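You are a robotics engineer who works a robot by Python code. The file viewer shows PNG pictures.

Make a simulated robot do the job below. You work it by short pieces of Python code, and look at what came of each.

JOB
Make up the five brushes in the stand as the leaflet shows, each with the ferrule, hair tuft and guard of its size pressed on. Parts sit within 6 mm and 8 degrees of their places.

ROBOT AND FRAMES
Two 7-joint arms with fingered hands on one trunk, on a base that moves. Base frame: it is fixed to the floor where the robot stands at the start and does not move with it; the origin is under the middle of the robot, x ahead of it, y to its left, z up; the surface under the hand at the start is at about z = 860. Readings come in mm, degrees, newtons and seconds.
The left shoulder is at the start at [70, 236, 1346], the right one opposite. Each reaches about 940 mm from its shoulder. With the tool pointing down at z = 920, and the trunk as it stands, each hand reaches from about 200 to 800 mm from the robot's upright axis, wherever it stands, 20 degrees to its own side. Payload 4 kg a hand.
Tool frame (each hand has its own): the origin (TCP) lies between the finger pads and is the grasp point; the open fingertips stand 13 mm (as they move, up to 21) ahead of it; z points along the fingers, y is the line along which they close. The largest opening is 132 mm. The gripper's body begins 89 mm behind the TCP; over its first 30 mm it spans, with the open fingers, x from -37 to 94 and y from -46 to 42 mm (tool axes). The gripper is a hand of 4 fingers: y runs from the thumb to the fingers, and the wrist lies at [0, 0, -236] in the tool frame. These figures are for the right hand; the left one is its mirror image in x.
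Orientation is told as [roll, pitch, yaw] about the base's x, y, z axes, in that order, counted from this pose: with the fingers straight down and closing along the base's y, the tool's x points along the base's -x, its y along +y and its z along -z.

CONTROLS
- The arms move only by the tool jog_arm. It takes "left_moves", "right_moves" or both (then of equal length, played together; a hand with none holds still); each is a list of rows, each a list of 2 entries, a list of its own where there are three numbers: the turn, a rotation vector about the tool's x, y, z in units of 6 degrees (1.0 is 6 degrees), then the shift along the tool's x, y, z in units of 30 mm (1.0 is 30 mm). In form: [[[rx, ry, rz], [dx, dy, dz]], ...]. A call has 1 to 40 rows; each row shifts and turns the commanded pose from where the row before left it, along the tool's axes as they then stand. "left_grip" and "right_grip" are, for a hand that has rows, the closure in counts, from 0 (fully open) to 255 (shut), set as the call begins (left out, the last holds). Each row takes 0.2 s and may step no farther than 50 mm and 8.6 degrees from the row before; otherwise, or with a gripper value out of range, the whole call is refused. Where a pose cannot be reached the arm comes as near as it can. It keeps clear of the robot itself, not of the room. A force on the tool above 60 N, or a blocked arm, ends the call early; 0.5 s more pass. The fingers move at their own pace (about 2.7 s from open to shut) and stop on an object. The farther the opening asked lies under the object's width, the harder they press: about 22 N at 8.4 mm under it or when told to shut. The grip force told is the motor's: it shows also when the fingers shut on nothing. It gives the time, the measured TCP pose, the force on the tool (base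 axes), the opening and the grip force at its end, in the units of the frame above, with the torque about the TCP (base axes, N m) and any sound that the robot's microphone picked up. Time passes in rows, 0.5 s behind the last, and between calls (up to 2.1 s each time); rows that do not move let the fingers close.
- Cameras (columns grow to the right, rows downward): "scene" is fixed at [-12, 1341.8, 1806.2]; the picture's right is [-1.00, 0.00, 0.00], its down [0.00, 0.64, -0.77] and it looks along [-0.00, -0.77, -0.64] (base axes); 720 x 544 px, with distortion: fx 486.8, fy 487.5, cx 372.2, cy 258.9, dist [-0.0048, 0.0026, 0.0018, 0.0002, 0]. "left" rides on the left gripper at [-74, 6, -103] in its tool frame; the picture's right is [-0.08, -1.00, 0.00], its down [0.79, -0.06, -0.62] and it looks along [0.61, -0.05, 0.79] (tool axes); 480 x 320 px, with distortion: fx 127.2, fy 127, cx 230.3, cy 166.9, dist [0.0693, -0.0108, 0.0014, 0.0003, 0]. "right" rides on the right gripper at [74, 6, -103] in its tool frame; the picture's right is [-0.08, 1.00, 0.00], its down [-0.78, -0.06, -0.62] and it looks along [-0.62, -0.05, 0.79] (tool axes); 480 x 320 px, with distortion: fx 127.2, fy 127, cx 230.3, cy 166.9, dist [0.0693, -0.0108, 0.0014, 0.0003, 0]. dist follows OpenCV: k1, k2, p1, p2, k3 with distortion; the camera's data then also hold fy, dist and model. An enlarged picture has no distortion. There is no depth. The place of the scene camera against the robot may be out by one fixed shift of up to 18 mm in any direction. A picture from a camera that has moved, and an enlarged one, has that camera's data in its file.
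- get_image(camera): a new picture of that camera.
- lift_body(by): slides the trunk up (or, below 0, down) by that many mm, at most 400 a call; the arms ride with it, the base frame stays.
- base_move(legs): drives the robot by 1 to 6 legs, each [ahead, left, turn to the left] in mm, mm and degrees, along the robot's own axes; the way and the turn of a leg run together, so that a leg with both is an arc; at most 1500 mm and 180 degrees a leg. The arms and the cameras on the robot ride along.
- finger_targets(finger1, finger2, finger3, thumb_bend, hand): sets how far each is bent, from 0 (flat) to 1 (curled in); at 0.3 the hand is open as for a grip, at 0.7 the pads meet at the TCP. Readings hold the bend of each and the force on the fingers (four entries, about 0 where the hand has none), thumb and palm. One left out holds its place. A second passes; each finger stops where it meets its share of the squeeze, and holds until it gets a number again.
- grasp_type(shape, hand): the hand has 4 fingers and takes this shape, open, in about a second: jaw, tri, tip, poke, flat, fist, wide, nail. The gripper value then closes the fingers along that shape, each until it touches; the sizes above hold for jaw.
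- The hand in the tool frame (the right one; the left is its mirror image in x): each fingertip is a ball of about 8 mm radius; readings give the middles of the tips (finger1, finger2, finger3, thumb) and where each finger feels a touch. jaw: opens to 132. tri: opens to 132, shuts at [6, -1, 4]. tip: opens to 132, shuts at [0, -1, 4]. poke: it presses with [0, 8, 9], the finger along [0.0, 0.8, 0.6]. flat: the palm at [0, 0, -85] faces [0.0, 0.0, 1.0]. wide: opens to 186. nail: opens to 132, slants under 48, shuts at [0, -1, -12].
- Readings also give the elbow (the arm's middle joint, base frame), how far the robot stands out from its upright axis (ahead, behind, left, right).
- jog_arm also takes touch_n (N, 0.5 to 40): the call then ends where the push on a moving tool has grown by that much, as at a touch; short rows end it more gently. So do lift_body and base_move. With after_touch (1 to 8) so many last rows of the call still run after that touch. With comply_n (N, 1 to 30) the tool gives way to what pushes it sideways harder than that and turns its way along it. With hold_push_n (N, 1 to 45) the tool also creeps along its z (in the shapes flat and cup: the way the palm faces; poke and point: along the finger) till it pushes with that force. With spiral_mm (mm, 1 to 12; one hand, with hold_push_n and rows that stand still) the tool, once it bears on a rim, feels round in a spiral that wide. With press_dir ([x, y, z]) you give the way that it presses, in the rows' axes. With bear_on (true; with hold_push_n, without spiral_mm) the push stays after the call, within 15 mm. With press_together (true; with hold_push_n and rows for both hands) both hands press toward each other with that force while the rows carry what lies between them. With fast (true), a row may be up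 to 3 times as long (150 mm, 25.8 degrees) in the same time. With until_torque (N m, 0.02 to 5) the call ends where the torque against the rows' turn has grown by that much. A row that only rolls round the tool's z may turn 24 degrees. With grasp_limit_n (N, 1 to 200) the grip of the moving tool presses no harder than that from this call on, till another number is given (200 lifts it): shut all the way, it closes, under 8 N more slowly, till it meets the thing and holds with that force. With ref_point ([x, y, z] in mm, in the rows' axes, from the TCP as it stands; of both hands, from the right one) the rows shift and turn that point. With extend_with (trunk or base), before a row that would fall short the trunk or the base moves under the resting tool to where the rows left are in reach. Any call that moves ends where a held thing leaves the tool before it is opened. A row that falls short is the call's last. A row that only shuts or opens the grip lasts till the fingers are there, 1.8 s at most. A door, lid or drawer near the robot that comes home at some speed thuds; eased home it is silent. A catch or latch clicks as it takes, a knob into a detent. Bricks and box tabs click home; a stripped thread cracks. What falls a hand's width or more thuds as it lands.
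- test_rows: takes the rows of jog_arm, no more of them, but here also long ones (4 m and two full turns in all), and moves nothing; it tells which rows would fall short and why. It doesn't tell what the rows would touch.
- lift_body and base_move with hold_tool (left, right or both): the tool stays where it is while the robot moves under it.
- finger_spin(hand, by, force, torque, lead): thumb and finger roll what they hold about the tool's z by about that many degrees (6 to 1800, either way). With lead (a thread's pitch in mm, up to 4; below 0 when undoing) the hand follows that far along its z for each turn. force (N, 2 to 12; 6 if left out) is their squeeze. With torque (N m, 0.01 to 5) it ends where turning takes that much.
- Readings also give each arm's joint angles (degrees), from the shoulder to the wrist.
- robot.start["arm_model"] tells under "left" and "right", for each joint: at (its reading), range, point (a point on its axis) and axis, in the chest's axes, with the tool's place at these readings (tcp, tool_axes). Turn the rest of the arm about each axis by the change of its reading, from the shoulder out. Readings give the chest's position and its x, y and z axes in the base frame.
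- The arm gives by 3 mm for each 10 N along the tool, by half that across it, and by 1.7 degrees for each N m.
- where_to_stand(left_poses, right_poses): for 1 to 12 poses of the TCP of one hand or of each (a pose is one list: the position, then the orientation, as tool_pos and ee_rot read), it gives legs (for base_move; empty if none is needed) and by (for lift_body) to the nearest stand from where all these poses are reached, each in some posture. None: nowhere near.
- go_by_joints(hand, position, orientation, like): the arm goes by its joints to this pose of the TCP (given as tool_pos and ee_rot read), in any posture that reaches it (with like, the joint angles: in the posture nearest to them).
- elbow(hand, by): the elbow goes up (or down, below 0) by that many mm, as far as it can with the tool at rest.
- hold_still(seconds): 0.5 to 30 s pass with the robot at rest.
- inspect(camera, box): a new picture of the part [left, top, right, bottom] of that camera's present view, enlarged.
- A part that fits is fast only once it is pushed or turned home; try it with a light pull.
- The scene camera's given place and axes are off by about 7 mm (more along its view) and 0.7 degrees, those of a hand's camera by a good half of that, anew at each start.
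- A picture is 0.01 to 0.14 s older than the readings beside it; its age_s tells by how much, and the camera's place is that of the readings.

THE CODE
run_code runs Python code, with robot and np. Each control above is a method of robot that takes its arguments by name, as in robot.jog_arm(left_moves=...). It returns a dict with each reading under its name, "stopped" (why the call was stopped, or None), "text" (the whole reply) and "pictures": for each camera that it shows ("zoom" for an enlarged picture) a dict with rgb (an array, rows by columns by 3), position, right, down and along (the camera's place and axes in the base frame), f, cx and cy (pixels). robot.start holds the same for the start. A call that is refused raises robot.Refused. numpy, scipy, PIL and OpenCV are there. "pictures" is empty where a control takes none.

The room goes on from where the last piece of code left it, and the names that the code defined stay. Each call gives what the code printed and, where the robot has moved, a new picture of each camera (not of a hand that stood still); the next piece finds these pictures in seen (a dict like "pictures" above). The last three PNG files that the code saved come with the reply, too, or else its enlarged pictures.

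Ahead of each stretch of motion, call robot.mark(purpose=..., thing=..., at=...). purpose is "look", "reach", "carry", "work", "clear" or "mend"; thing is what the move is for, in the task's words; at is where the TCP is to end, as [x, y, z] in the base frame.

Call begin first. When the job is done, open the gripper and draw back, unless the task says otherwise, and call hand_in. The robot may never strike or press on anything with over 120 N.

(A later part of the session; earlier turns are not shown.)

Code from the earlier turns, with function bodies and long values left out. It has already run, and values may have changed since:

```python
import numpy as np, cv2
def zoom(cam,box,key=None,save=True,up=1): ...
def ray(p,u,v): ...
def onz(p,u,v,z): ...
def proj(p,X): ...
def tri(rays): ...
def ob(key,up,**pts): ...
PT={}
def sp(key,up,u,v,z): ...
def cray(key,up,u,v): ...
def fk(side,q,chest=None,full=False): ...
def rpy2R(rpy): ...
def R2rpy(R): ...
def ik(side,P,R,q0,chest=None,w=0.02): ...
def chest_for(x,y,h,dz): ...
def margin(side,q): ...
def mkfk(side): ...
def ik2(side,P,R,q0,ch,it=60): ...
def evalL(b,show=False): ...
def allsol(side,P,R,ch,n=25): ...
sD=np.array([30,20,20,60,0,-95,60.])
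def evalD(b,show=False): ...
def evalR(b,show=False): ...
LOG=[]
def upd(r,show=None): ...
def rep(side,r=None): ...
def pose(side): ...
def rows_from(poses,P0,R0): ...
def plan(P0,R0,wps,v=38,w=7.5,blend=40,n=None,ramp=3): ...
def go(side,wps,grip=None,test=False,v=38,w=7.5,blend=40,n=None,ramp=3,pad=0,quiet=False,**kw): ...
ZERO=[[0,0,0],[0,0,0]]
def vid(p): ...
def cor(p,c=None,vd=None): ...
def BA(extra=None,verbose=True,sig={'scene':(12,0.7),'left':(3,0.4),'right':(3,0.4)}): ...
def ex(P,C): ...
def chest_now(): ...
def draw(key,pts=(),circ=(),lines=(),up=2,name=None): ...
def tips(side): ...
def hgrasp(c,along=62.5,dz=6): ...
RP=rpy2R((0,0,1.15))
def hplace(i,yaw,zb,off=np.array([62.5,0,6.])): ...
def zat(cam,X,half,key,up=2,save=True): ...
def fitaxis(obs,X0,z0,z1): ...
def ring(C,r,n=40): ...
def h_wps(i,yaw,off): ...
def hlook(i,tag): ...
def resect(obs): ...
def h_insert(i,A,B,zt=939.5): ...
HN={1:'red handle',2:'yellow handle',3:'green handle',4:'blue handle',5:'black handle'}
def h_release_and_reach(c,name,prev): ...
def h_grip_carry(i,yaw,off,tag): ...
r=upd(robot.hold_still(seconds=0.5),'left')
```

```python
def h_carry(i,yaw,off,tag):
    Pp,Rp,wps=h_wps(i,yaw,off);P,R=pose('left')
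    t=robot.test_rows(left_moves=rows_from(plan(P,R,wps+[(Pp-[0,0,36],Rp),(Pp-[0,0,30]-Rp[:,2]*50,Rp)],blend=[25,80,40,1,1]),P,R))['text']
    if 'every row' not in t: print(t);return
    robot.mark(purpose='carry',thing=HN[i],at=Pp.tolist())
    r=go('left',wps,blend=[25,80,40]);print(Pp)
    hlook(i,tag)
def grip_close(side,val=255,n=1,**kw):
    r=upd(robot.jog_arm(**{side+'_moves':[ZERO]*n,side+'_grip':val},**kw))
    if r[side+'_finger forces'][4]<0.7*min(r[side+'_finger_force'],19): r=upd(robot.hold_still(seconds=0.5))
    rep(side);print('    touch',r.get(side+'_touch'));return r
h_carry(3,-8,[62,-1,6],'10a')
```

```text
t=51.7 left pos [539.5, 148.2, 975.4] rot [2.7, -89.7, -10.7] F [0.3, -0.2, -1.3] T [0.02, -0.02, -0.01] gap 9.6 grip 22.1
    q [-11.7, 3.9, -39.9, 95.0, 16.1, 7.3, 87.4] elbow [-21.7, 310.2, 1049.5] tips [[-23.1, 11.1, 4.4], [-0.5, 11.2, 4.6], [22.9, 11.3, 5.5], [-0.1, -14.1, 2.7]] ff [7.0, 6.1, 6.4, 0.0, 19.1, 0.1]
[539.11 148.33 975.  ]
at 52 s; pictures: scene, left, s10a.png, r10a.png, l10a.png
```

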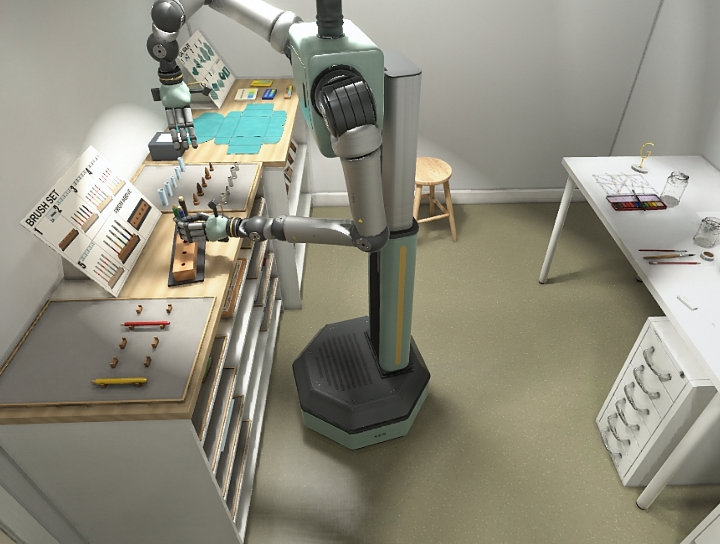

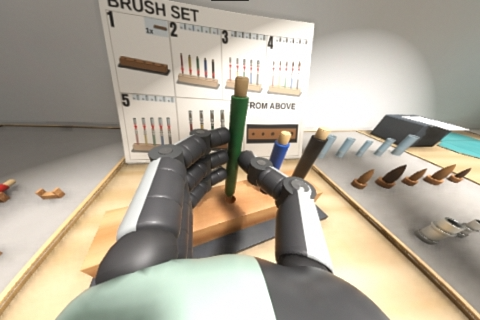

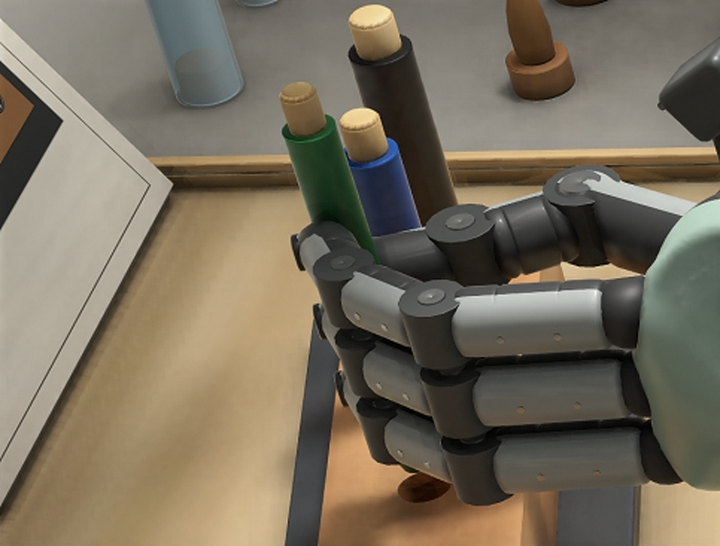

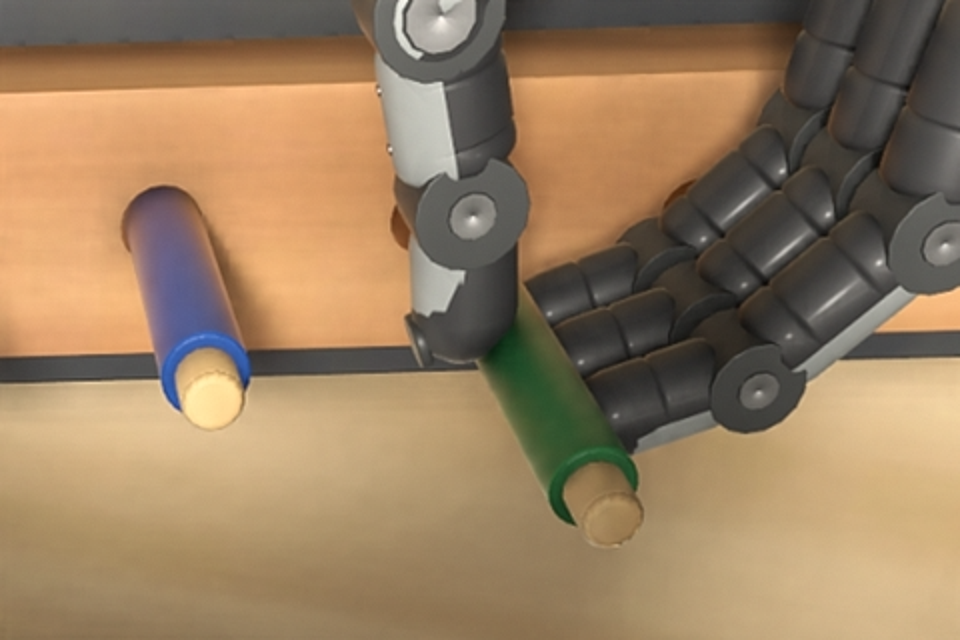

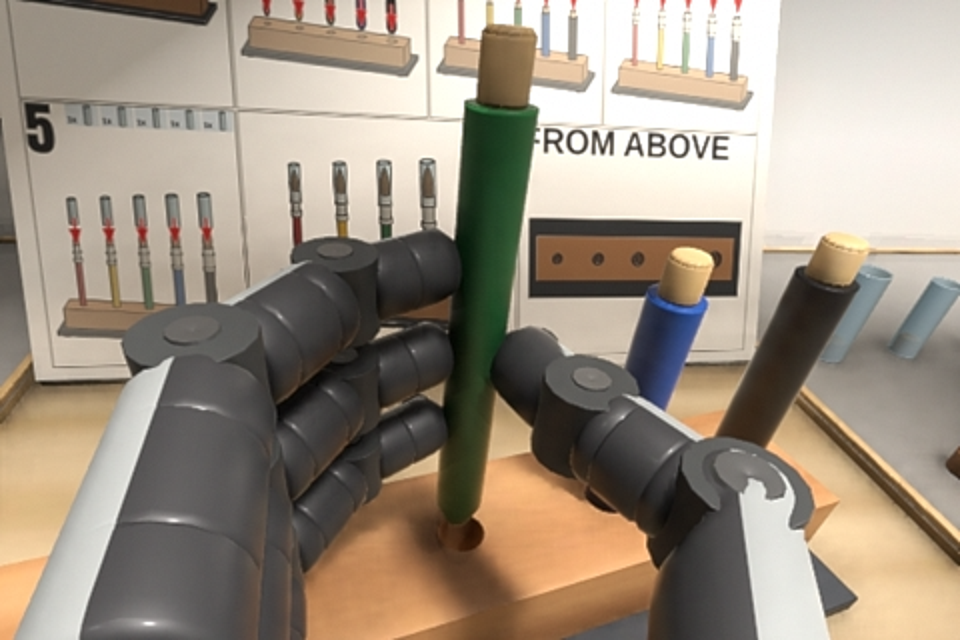

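```python
PT['K4']=tri([cray('s10a',1,359,119),cray('r10a',2,213,401)])[0];print('blue top',PT['K4'],PT['K5'])
resect([('l10a',2,'H3',461,535),('l10a',2,'G4',948,285),('l10a',2,'K4',692,258),('l10a',2,'K5',845,242),('l10a',2,'Cc',837,501)])
top=tri([cray('s10a',1,297,92),cray('r10a',2,613,519)]);print(top)
A,B,e=fitaxis([('l10a',2,509,31),('l10a',2,501,107),('l10a',2,459,500),('s10a',1,297,92),('s10a',1,309,129),('s10a',1,333,210),('r10a',2,613,519),('r10a',2,593,487),('r10a',2,530,370)],PT['H3'],top[0][2]-126.2,top[0][2])
print(A,B,e,PT['H3'])
h_insert(3,A,B)
```

```text
blue top [557.19  92.04 995.16] [569.75  36.82 994.77]
resect [ 0.07 -0.4   0.86  0.03 -0.06  0.03] res 0.85
(array([ 546.16,  147.97, 1040.37]), [np.float64(0.1321685321629769), np.float64(0.13216853216296673)])
[543.81 148.58 914.17] [ 546.31  147.97 1040.37] [ 0.18  0.2   0.17  0.02  0.02 -0.55 -0.18  0.07 -0.36] [544.92 146.5  905.44]
shift [ 0.81 -2.01  0.  ]
t=53.7 left pos [540.4, 146.1, 940.4] rot [123.4, -89.8, -131.4] F [-0.7, 1.3, 0.7] T [0.03, -0.01, 0.01] gap 9.8 grip 21.8
    q [-10.5, 2.4, -39.3, 87.1, 15.7, 13.7, 88.5] elbow [-10.9, 296.5, 1051.1] tips [[-23.1, 11.1, 4.4], [-0.5, 11.2, 4.6], [22.9, 11.3, 5.5], [-0.1, -14.1, 2.7]] ff [6.5, 7.4, 7.0, 0.0, 19.5, 0.1]
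at 54 s; pictures: scene, left, lh.png
```

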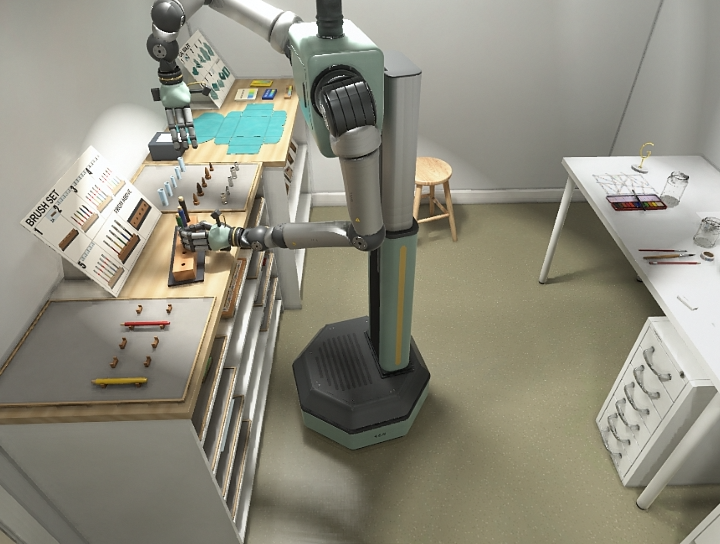

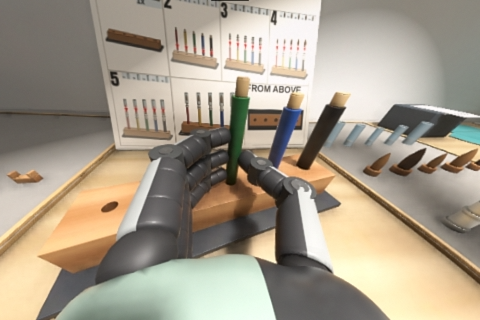

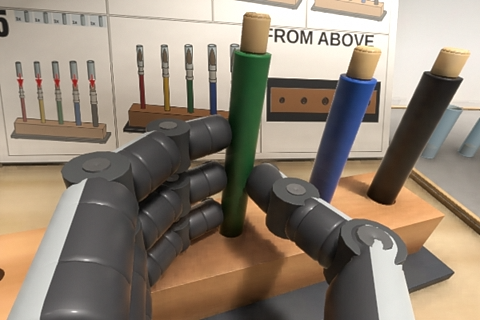

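```python
P,R=pose('left');G=hgrasp('y',62,5.5);print(G)
W1=P-R[:,2]*55+[0,0,12]
for mid in [np.array([520,510,1000.]),np.array([470,480,990.])]:
    wps=[(W1,R),(mid,(0,-50,-2)),(G+[-2,0,45],(0,-4,1.15)),(G,RP)]
    go('left',wps,blend=[22,80,22],test=True)
for dz in (50,20,0):
    print(dz,ik2('left',G,RP,sD,chest_for(20,74,16,dz)))
```

```text
[561.72 642.66 886.12]
20 rows: every row is in reach
left fingertips at the last pose, as now bent (base frame): [[584.0, 654.0, 878.0], [561.0, 653.0, 878.0], [538.0, 653.0, 878.0], [562.0, 628.0, 880.0]]
19 rows: every row is in reach
left fingertips at the last pose, as now bent (base frame): [[584.0, 654.0, 878.0], [561.0, 653.0, 878.0], [538.0, 653.0, 878.0], [562.0, 628.0, 880.0]]
50 (array([ 45.48,  12.03,  10.45,  39.09, -11.09, -85.71,  70.36]), np.float64(29.293235963685646), array([ 253.48,  467.9 , 1180.17]))
20 (array([ 44.31,  10.91,  11.19,  46.22,  -5.42, -91.59,  65.  ]), np.float64(23.406982924290674), array([ 251.82,  460.96, 1143.85]))
0 (array([ 44.15,  10.6 ,  11.09,  49.79,  -2.86, -94.94,  62.72]), np.float64(20.058445603489773), array([ 251.99,  459.02, 1122.81]))
at 54 s; pictures: scene
```

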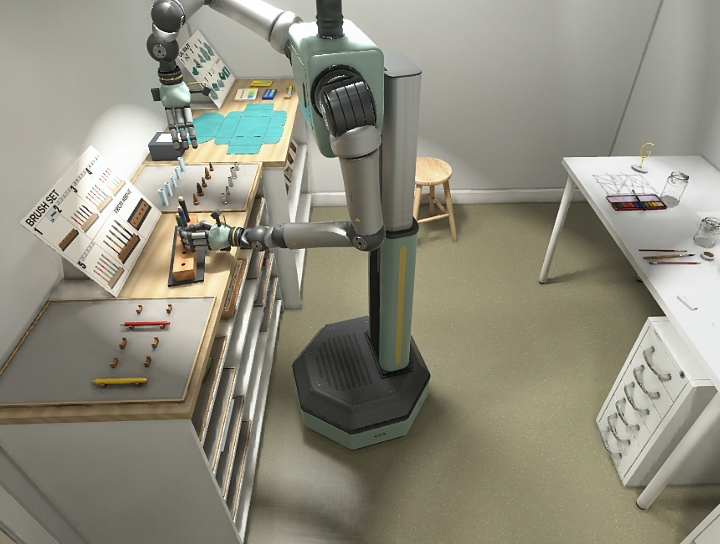

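```python
robot.mark(purpose='clear',thing='green handle',at=W1.tolist())
upd(robot.jog_arm(left_moves=[ZERO],left_grip=185))
robot.mark(purpose='reach',thing='yellow handle',at=G.tolist())
go('left',wps,blend=[22,80,22]);print('G',G)
zoom('left',[170,70,300,215],'lg',up=2)
zat('right',PT['H4']+[0,0,40],120,'r9a',up=1)
```

```text
t=59.8 left pos [563.2, 646.1, 882.9] rot [-0.3, 0.2, 1.4] F [0.6, -0.1, 0.6] T [-0.02, 0.02, 0.01] gap 36.4 grip 0.0
    q [64.3, 19.5, -13.3, 5.5, -47.4, -61.5, 107.3] elbow [290.0, 509.4, 1278.8] tips [[-23.3, 26.2, 4.3], [-0.3, 26.5, 6.4], [23.0, 25.9, 5.5], [-0.2, -27.7, 3.3]] ff [0.0, 0.0, 0.0, 0.1, 0.0, 0.0]
G [561.72 642.66 886.12]
at 60 s; pictures: scene, left, lg.png, r9a.png
```

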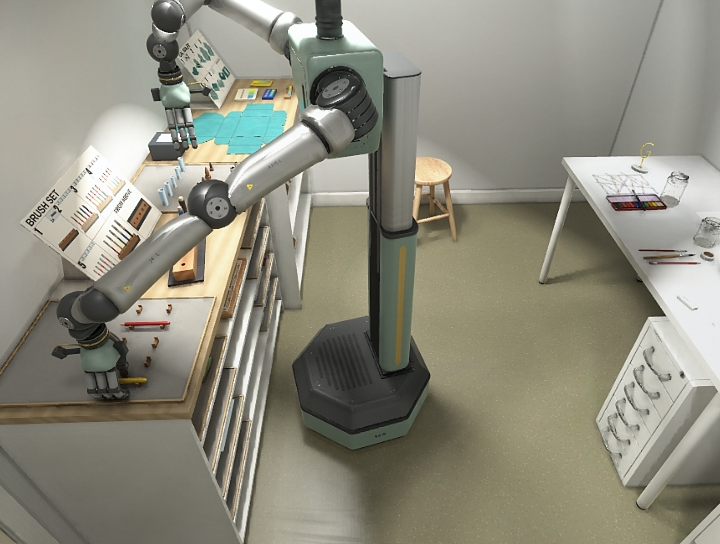

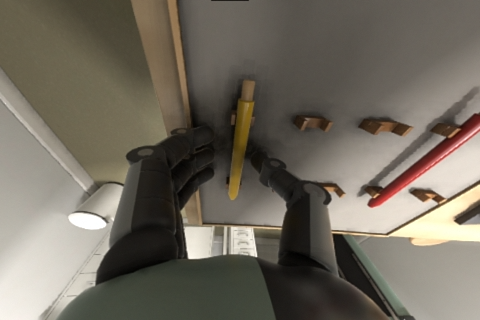

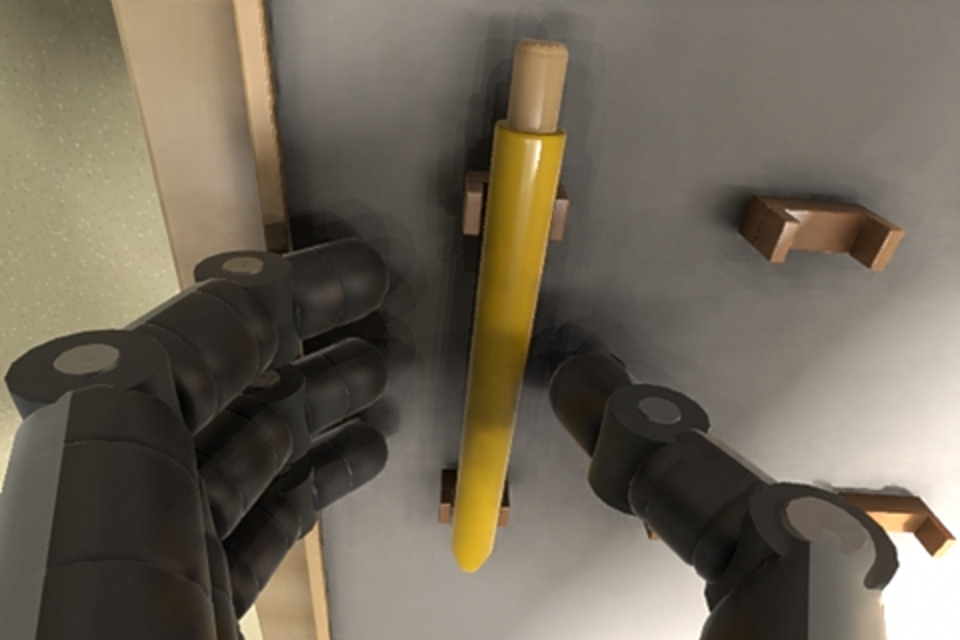

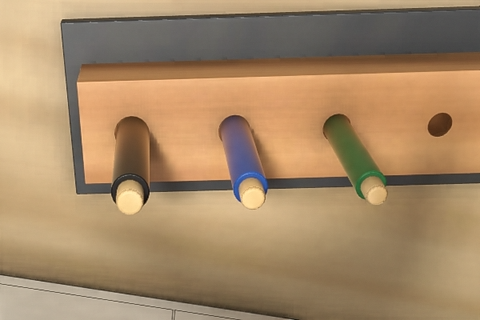

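```python
r=upd(robot.jog_arm(left_moves=[ZERO]*3,left_grip=198),'left')
p=zoom('left',[170,70,300,215],'lg',up=2)
print(robot.test_rows(left_moves=[ZERO])['text'])
```

```text
t=61.7 left pos [561.2, 643.7, 882.4] rot [-0.2, 0.3, 1.4] F [-0.2, 0.2, 0.5] T [0.03, -0.01, 0.0] gap 28.6 grip 0.0
    q [64.3, 19.8, -15.7, 6.0, -50.6, -59.9, 111.0] elbow [290.0, 509.4, 1278.8] tips [[-23.1, 23.1, 5.1], [-0.1, 22.2, 4.9], [23.2, 23.6, 5.3], [0.4, -24.0, 3.7]] ff [0.0, 0.1, 0.0, 0.0, 0.0, 0.0]
every row is in reach
left fingertips at the last pose, as now bent (base frame): [[582.0, 668.0, 880.0], [559.0, 667.0, 880.0], [536.0, 667.0, 879.0], [561.0, 621.0, 881.0]]
at 62 s; pictures: scene, left, lg.png
```

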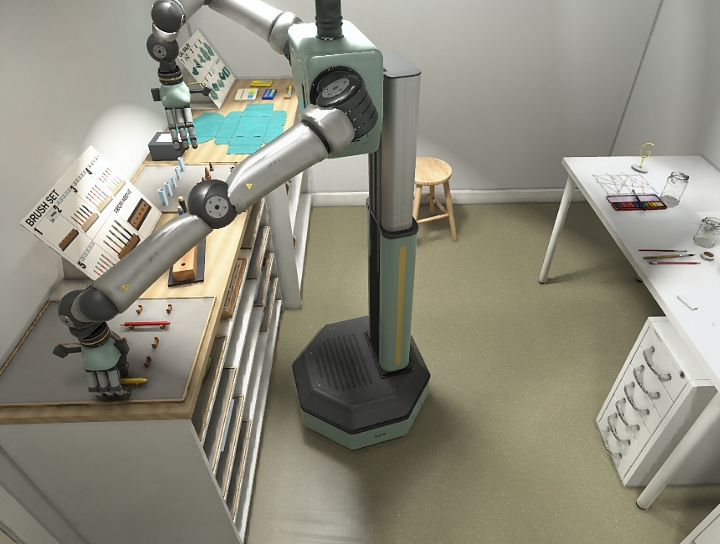

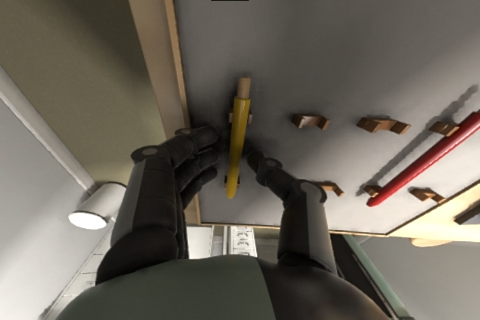

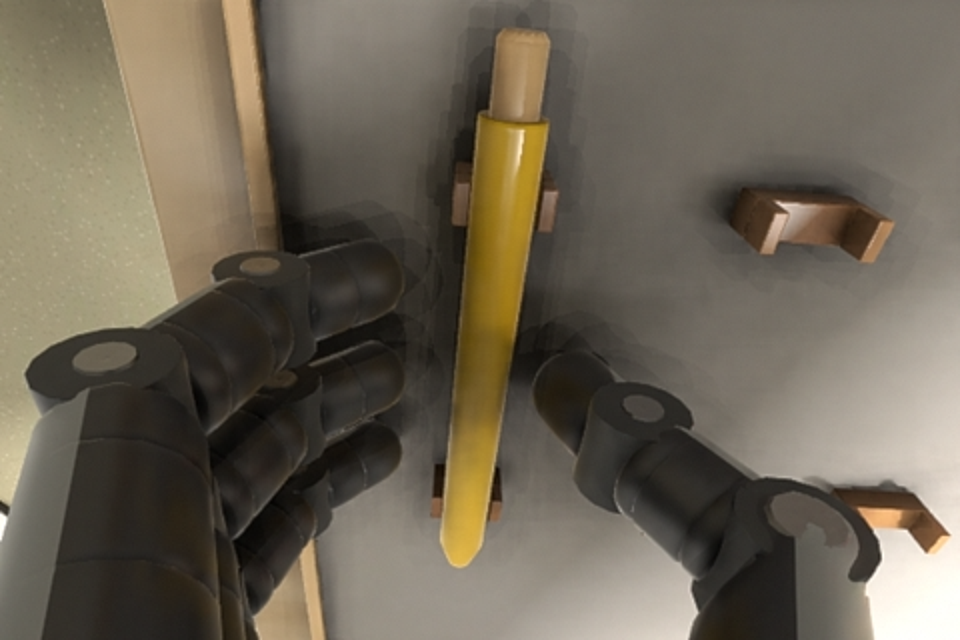

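```python
r=upd(robot.jog_arm(left_moves=[[[0,0,0],[0,-1/30,-2.2/30]]]+[ZERO]*6,left_grip=255),'left');print(r.get('left_touch'))
p=zoom('left',[170,70,300,215],'lg',up=1)
```

```text
t=63.5 left pos [560.8, 642.4, 886.8] rot [-0.2, 0.2, 1.4] F [0.5, -0.9, 0.0] T [0.02, 0.02, -0.03] gap 5.8 grip 22.1
    q [63.3, 20.3, -15.0, 8.6, -52.7, -61.1, 113.1] elbow [286.9, 509.6, 1274.5] tips [[-22.6, 9.4, 5.5], [0.2, 8.7, 4.6], [23.5, 8.9, 6.5], [0.2, -14.3, 2.9]] ff [6.5, 6.3, 7.4, 0.0, 20.5, 0.0]
[[-22.4, 4.2, 6.4], [-0.3, 3.6, 5.7], [22.9, 3.3, 5.4], [0.2, -6.9, 4.9]]
at 64 s; pictures: scene, left, lg.png
```

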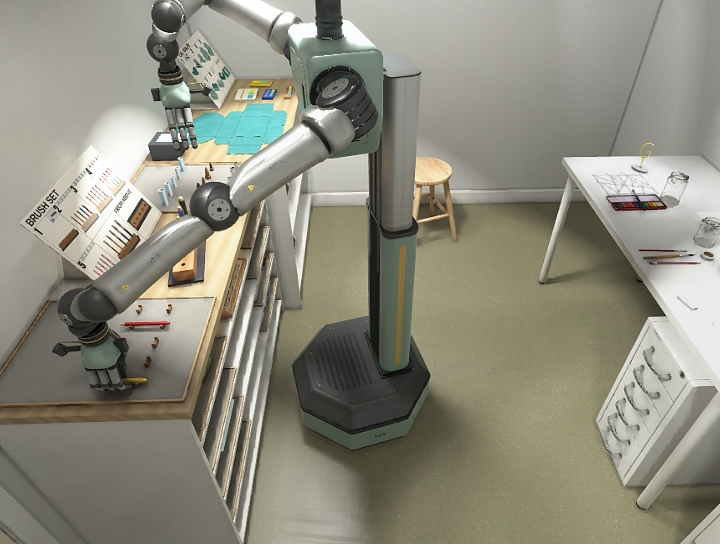

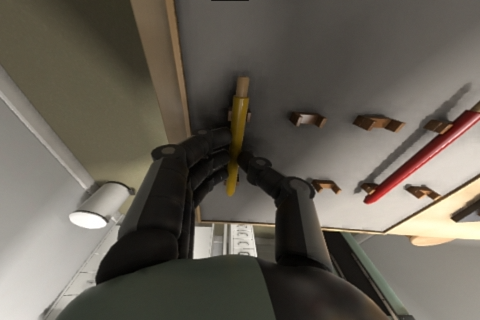

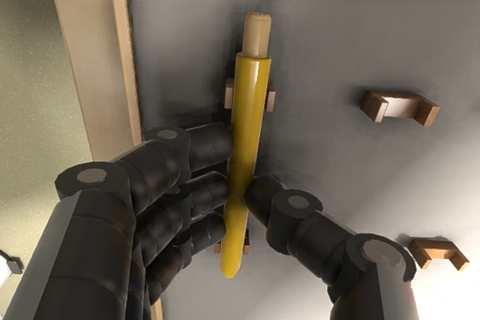

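```python
h_carry(2,-4,[61.5,-1.5,6],'11a')
```

```text
t=68.5 left pos [524.4, 203.0, 973.3] rot [-162.8, -89.7, 158.7] F [-0.6, -0.2, 0.4] T [0.01, 0.02, 0.03] gap 6.4 grip 21.6
    q [-20.4, -2.4, -23.2, 98.6, 1.1, 9.9, 80.3] elbow [-58.6, 264.7, 1061.8] tips [[-22.6, 9.4, 5.5], [0.2, 8.7, 4.6], [23.8, 8.9, 5.1], [-0.3, -12.6, 2.5]] ff [6.2, 6.2, 6.6, 0.0, 19.2, 0.0]
[526.64 203.   974.5 ]
at 69 s; pictures: scene, left, s11a.png, r11a.png, l11a.png
```

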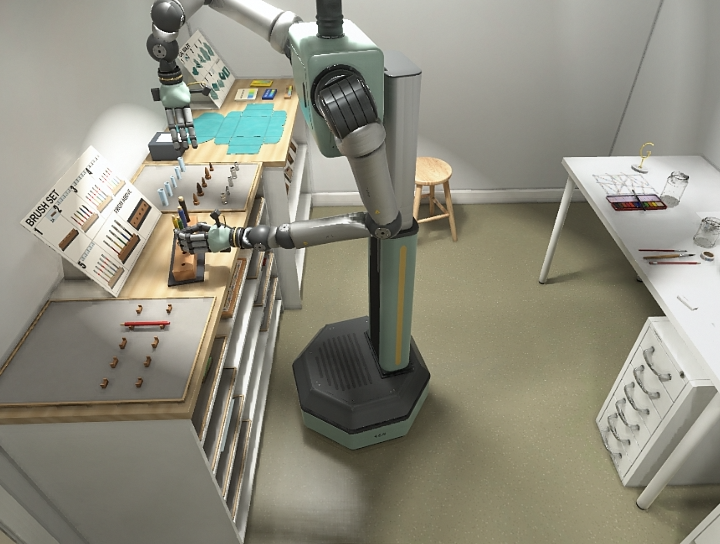

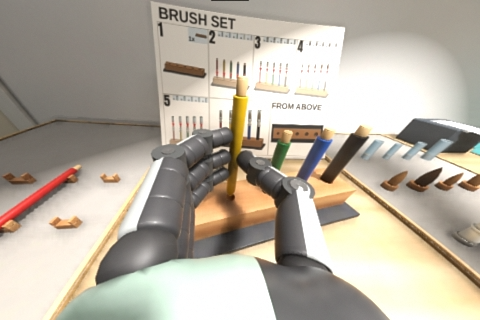

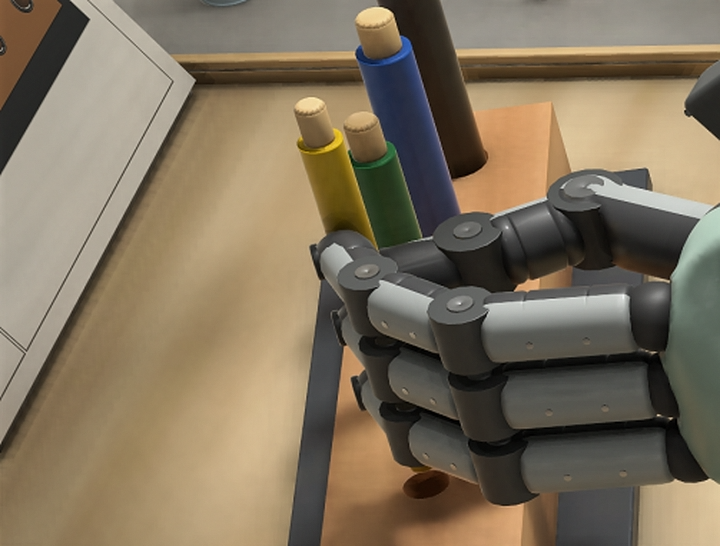

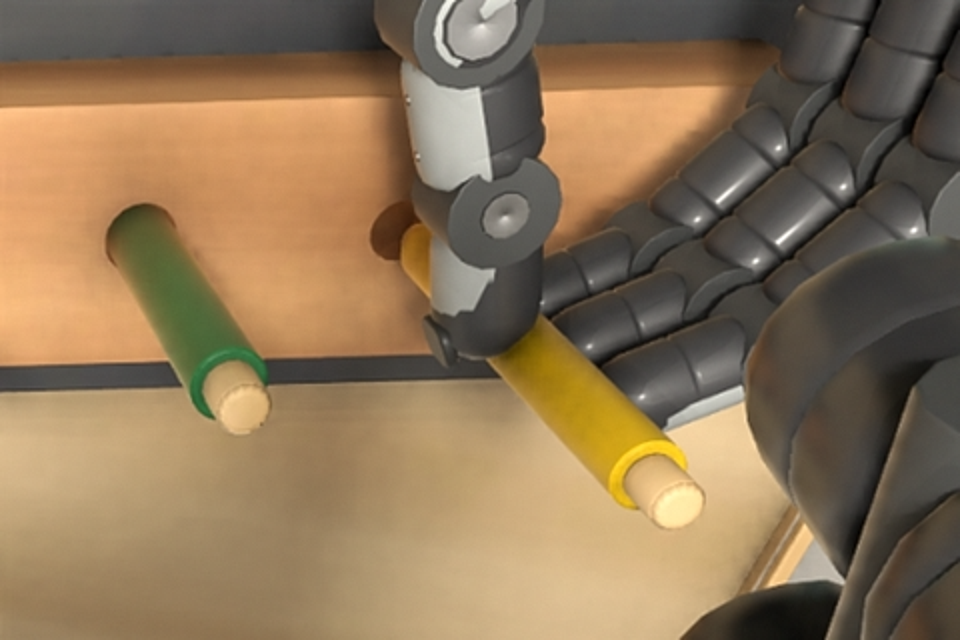

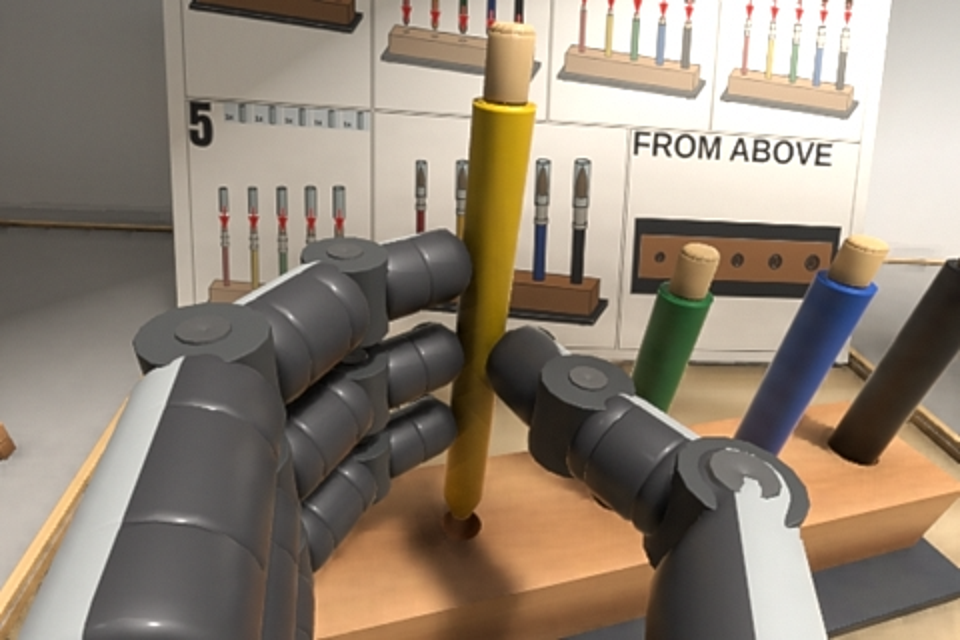

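```python
PT['K3']=tri([cray('s11a',1,361,121),cray('r11a',2,245,408)])[0];print('green top',PT['K3'],PT['H3'])
resect([('l11a',2,'H2',463,525),('l11a',2,'K3',702,252),('l11a',2,'K4',868,244)])
top=tri([cray('s11a',1,309,106),cray('r11a',2,679,505)]);print(top)
A,B,e=fitaxis([('l11a',2,512,28),('l11a',2,504,103),('l11a',2,463,495),('s11a',1,309,106),('s11a',1,320,141),('s11a',1,343,215),('r11a',2,679,505),('r11a',2,648,474),('r11a',2,532,354),('r11a',2,415,238)],PT['H2'],top[0][2]-126.2,top[0][2])
print(A,B,e,PT['H2'])
h_insert(2,A,B)
```

```text
green top [545.2  146.69 995.71] [544.92 146.5  905.44]
resect [-1.67  0.47  0.79 -0.01 -0.03  0.06] res 0.2
(array([ 531.94,  202.77, 1038.98]), [np.float64(0.36180508217659557), np.float64(0.36180508217659985)])
[532.64 202.03 912.78] [ 531.83  202.48 1038.98] [-0.2  -0.21 -0.08  0.09  0.18  0.3   0.23  0.25 -0.09  0.12] [532.52 201.08 905.51]
shift [-0.02 -1.    0.  ]
STOPPED: stopped in row 7 (left hand): the held thing left the tool; the commanded pose is now the measured one
t=70.4 left pos [524.9, 204.2, 948.0] rot [-167.0, -89.8, 163.0] F [0.2, -0.7, -0.2] T [0.02, 0.02, -0.01] gap 1.1 grip 6.2
    q [-19.1, -2.5, -22.5, 93.6, 0.6, 13.7, 80.7] elbow [-52.1, 267.8, 1060.2] tips [[-22.6, 2.5, 2.9], [0.4, 7.5, 4.7], [23.4, 2.5, 3.7], [0.3, -6.9, 0.7]] ff [0.1, 0.0, 0.0, 0.1, 0.0, 0.0]
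at 70 s; pictures: scene, left, lh.png
```

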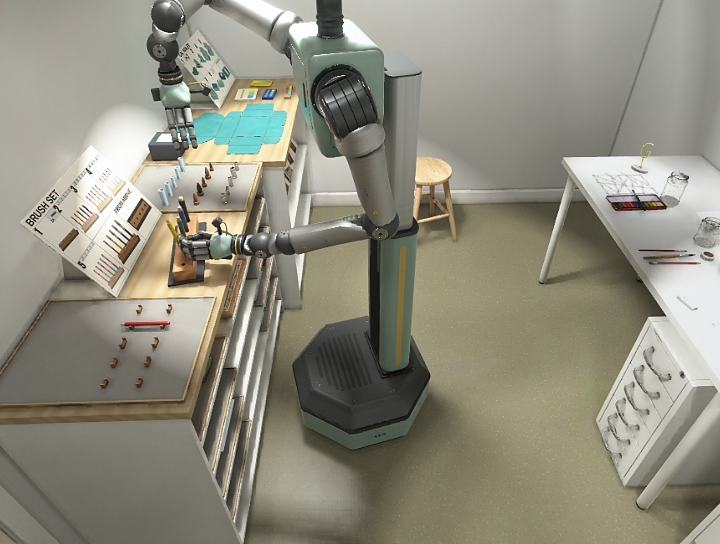

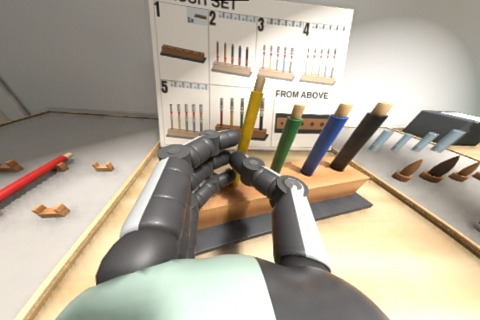

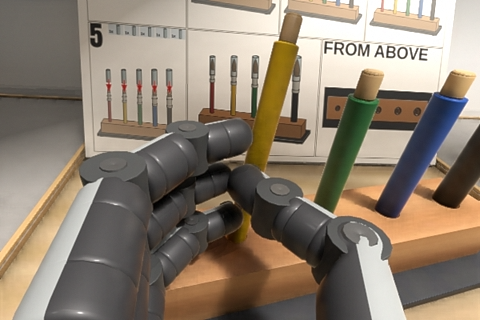

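```python
print(LOG[-1]['text'])
H=PT['H2']
zat('scene',H+[10,0,65],100,'s12a',up=2)
zat('right',H+[10,0,55],100,'r12a',up=2)
zoom('left',[170,65,310,225],'l12a',up=2)
```

```text
t: 70.4
left_tool_pos: [524.9, 204.2, 948.0]
left_ee_rot: [-167.0, -89.8, 163.0]
left_contact_force: [0.2, -0.7, -0.2]
left_ft_torque: [0.02, 0.02, -0.01]
left_finger_gap: 1.1
left_finger_force: 6.2
left_shape: jaw
left_bend: [0.73, 0.7, 0.73, 0.71]
left_finger forces: [0.1, 0.0, 0.0, 0.1, 0.0, 0.0]
left_fingertips: [[-22.6, 2.5, 2.9], [0.4, 7.5, 4.7], [23.4, 2.5, 3.7], [0.3, -6.9, 0.7]]
left_joint angles: [-19.1, -2.5, -22.5, 93.6, 0.6, 13.7, 80.7]
left_elbow: [-52.1, 267.8, 1060.2]
right_tool_pos: [503.0, 32.2, 1206.4]
right_ee_rot: [-0.1, 0.1, 15.8]
right_contact_force: [0.3, 0.2, 0.0]
right_ft_torque: [0.0, -0.02, 0.0]
right_finger_gap: 132.0
right_finger_force: 0.1
right_shape: jaw
right_bend: [0.3, 0.3, 0.3, 0.3]
right_finger forces: [0.0, 0.0, 0.0, 0.1, 0.0, 0.0]
right_fingertips: [[22.7, 74.0, 4.9], [-0.5, 74.6, 4.9], [-23.4, 73.7, 5.3], [-0.6, -75.0, 4.2]]
right_joint angles: [119.6, 38.4, -103.6, 118.4, -83.7, 22.7, 78.5]
right_elbow: [449.4, -248.5, 1533.1]
left joints allow a turn about the tool's z of: [290.0, -30.0]
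trunk travel left (down, up): [-876.0, 64.0]
robot x, y, heading: [19.9, 75.8, 16.0]
stands out: [539.0, 288.0, 295.0, 501.0]
chest position: [22.6, 71.3, 1395.8]
chest axes: [[0.9619, 0.2732, -0.0023], [-0.2732, 0.962, 0.0009], [0.0024, -0.0002, 1.0]]
stopped in row 7 (left hand): the held thing left the tool; the commanded pose is now the measured one
at 70 s; pictures: s12a.png, r12a.png, l12a.png
```

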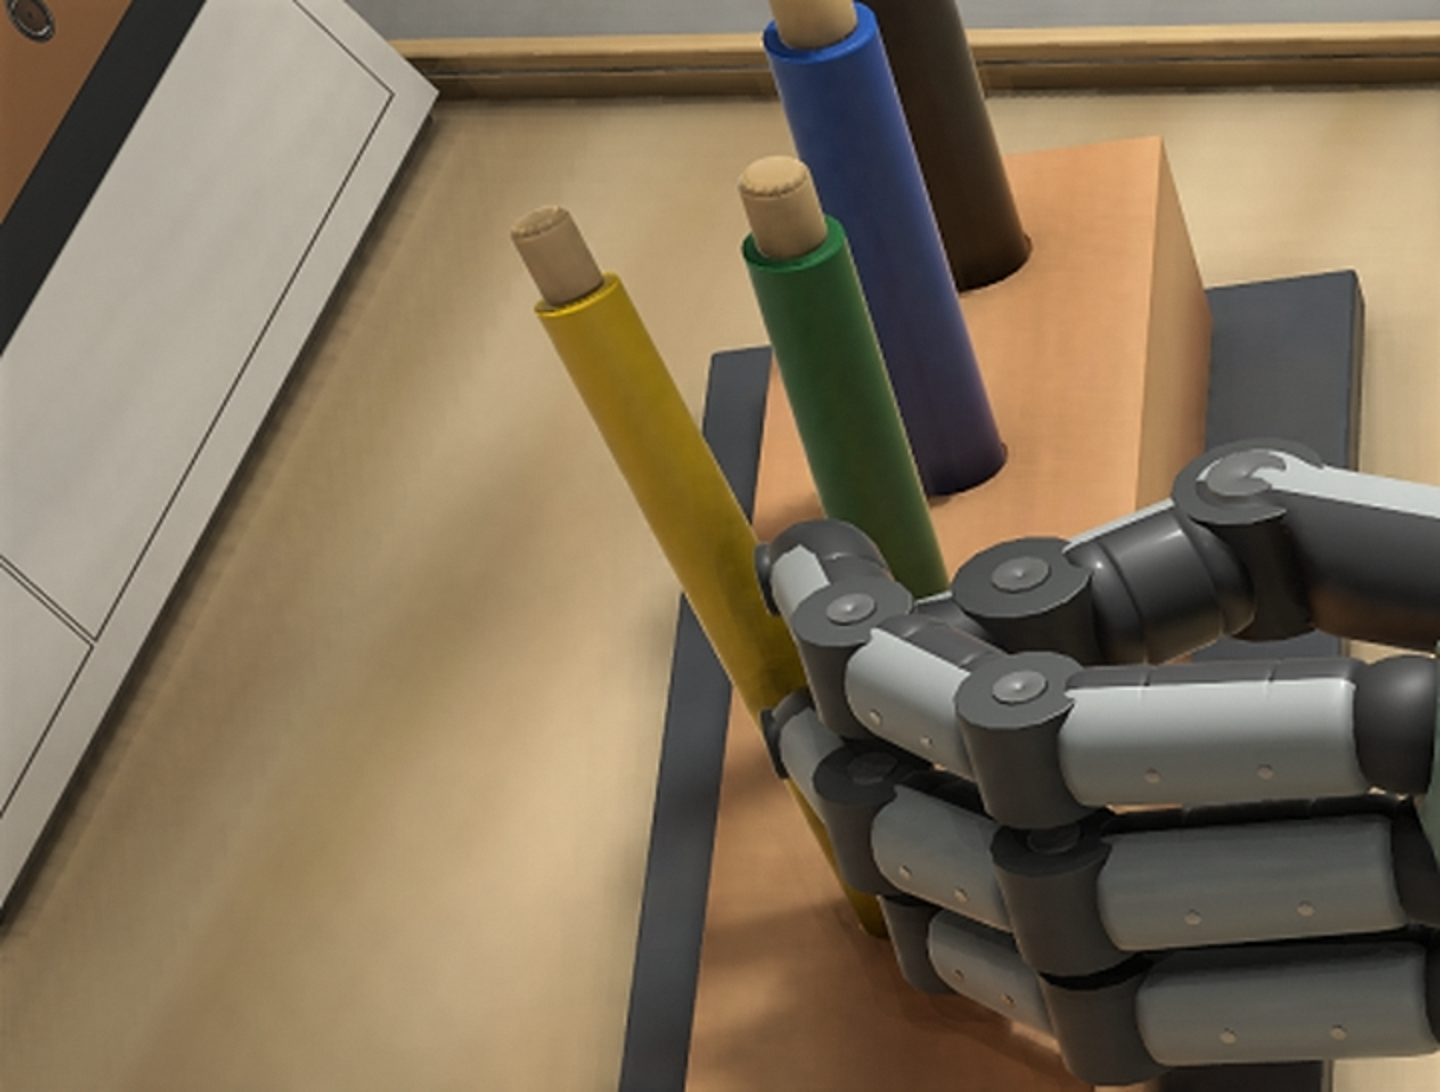

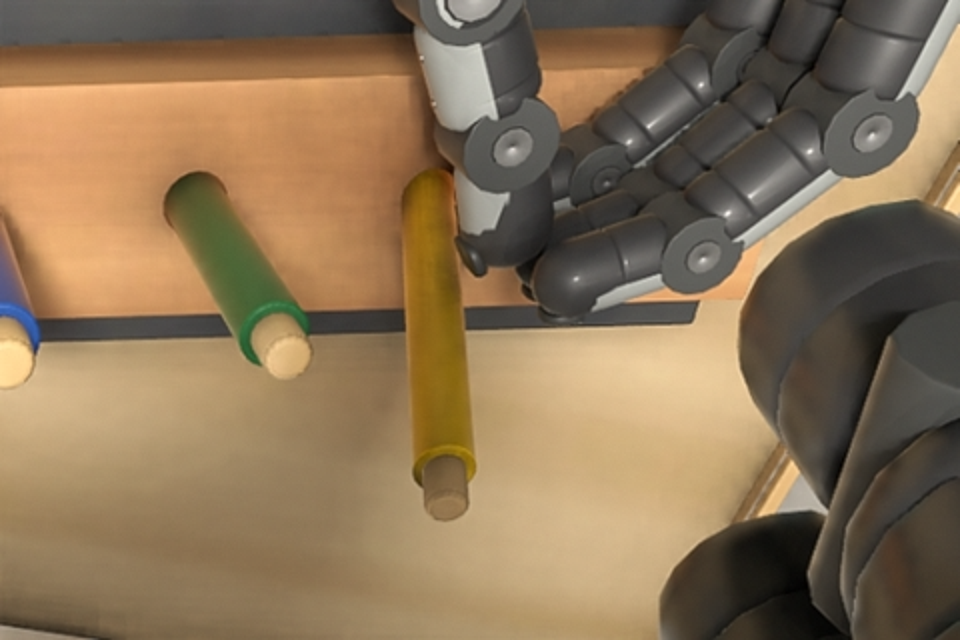

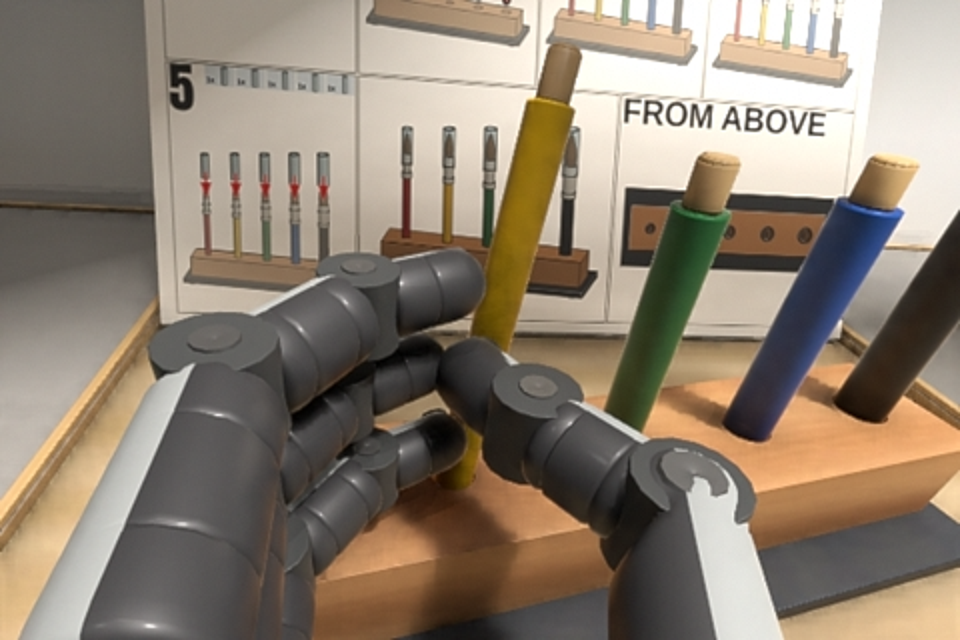

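```python
resect([('r12a',2,'K3',288,356),('r12a',2,'K4',10,364),('r12a',2,'H3',196,204)])
resect([('l12a',2,'K3',720,159),('l12a',2,'K4',894,162),('l12a',2,'H4',749,424),('l12a',2,'H5',862,404)])
top=tri([cray('s12a',2,539,221),cray('r12a',2,447,504),cray('l12a',2,565,49)]);print(top)
sh=tri([cray('s12a',2,577,294),cray('r12a',2,445,465),cray('l12a',2,551,103)]);print(sh)
A,B,e=fitaxis([('l12a',2,565,49),('l12a',2,551,103),('l12a',2,497,320),('s12a',2,539,221),('s12a',2,577,294),('s12a',2,705,545),('r12a',2,447,504),('r12a',2,445,465),('r12a',2,434,300),('r12a',2,428,220)],PT['H2'],905.5,top[0][2])
a=(B-A)/np.linalg.norm(B-A);print(A,B,e,'axis',a,'tilt',np.degrees(np.arccos(a[2])),'butt',B-a*126.2,PT['H2'])
P,R=pose('left');print('tool',R.T@(A-P),R.T@(B-P))
```

```text
resect [-0.31 -0.27 -0.74  0.12 -0.02 -0.  ] res 0.525
resect [-0.56  0.87 -1.51 -0.06 -0.05  0.23] res 0.5
(array([ 562.34,  182.61, 1012.79]), [np.float64(0.12254868321114566), np.float64(0.7403457146082498), np.float64(0.7943497289890491)])
(array([ 559.17,  184.53, 1001.98]), [np.float64(0.1875124380455699), np.float64(0.9648654738732504), np.float64(0.9252240628409454)])
[534.14 200.99 905.5 ] [ 562.67  182.67 1012.79] [-0.54 -0.56 -0.07  0.37  0.37  0.07  0.49  0.32  0.02 -0.  ] axis [ 0.25 -0.16  0.95] tilt 17.536960690338223 butt [530.67 203.22 892.45] [532.52 201.08 905.51]
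tool [42.53 -2.52  9.29] [-64.64 -18.89  39.4 ]
at 70 s; pictures: none, as the robot has not moved
```

```python
butt=B-a*126.2
def frame(a,yaw):
    x=-a;h=np.array([np.cos(np.radians(yaw)),np.sin(np.radians(yaw)),0]);z=h-(h@x)*x;z/=np.linalg.norm(z)
    return np.stack([x,np.cross(z,x),z],1)
Rg=frame(a,-30);offY=np.array([72,-1,3.])
Pg=butt-Rg@offY;print(Pg)
P,R=pose('left')
wps=[(P-R[:,2]*8+[0,0,2],R),(Pg-Rg[:,2]*24,Rg),(Pg,Rg)]
go('left',wps,test=True,v=14,w=6,blend=8)
robot.mark(purpose='mend',thing='yellow handle',at=Pg.tolist())
r=go('left',wps,grip=195,v=14,w=6,blend=8)
zat('scene',H+[10,0,65],100,'s13a',up=1)
zat('right',H+[10,0,55],100,'r13a',up=2)
zoom('left',[170,65,310,225],'l13a',up=2)
```

```text
[546.94 193.78 962.02]
10 rows: every row is in reach
left fingertips at the last pose, as now bent (base frame): [[556.0, 191.0, 984.0], [555.0, 198.0, 961.0], [544.0, 197.0, 940.0], [544.0, 187.0, 962.0]]
t=73.4 left pos [546.6, 193.1, 962.8] rot [3.2, -72.6, -32.9] F [0.3, -0.6, 0.8] T [0.03, 0.01, -0.02] gap 30.1 grip 0.2
    q [-5.6, 12.5, -21.5, 102.8, -25.2, -16.0, 99.2] elbow [1.2, 376.6, 1055.4] tips [[-23.3, 22.5, 5.9], [-0.1, 22.9, 6.6], [23.0, 23.4, 5.8], [-0.4, -24.1, 4.5]] ff [0.0, 0.1, 0.0, 0.0, 0.0, 0.0]
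at 73 s; pictures: scene, left, s13a.png, r13a.png, l13a.png
```

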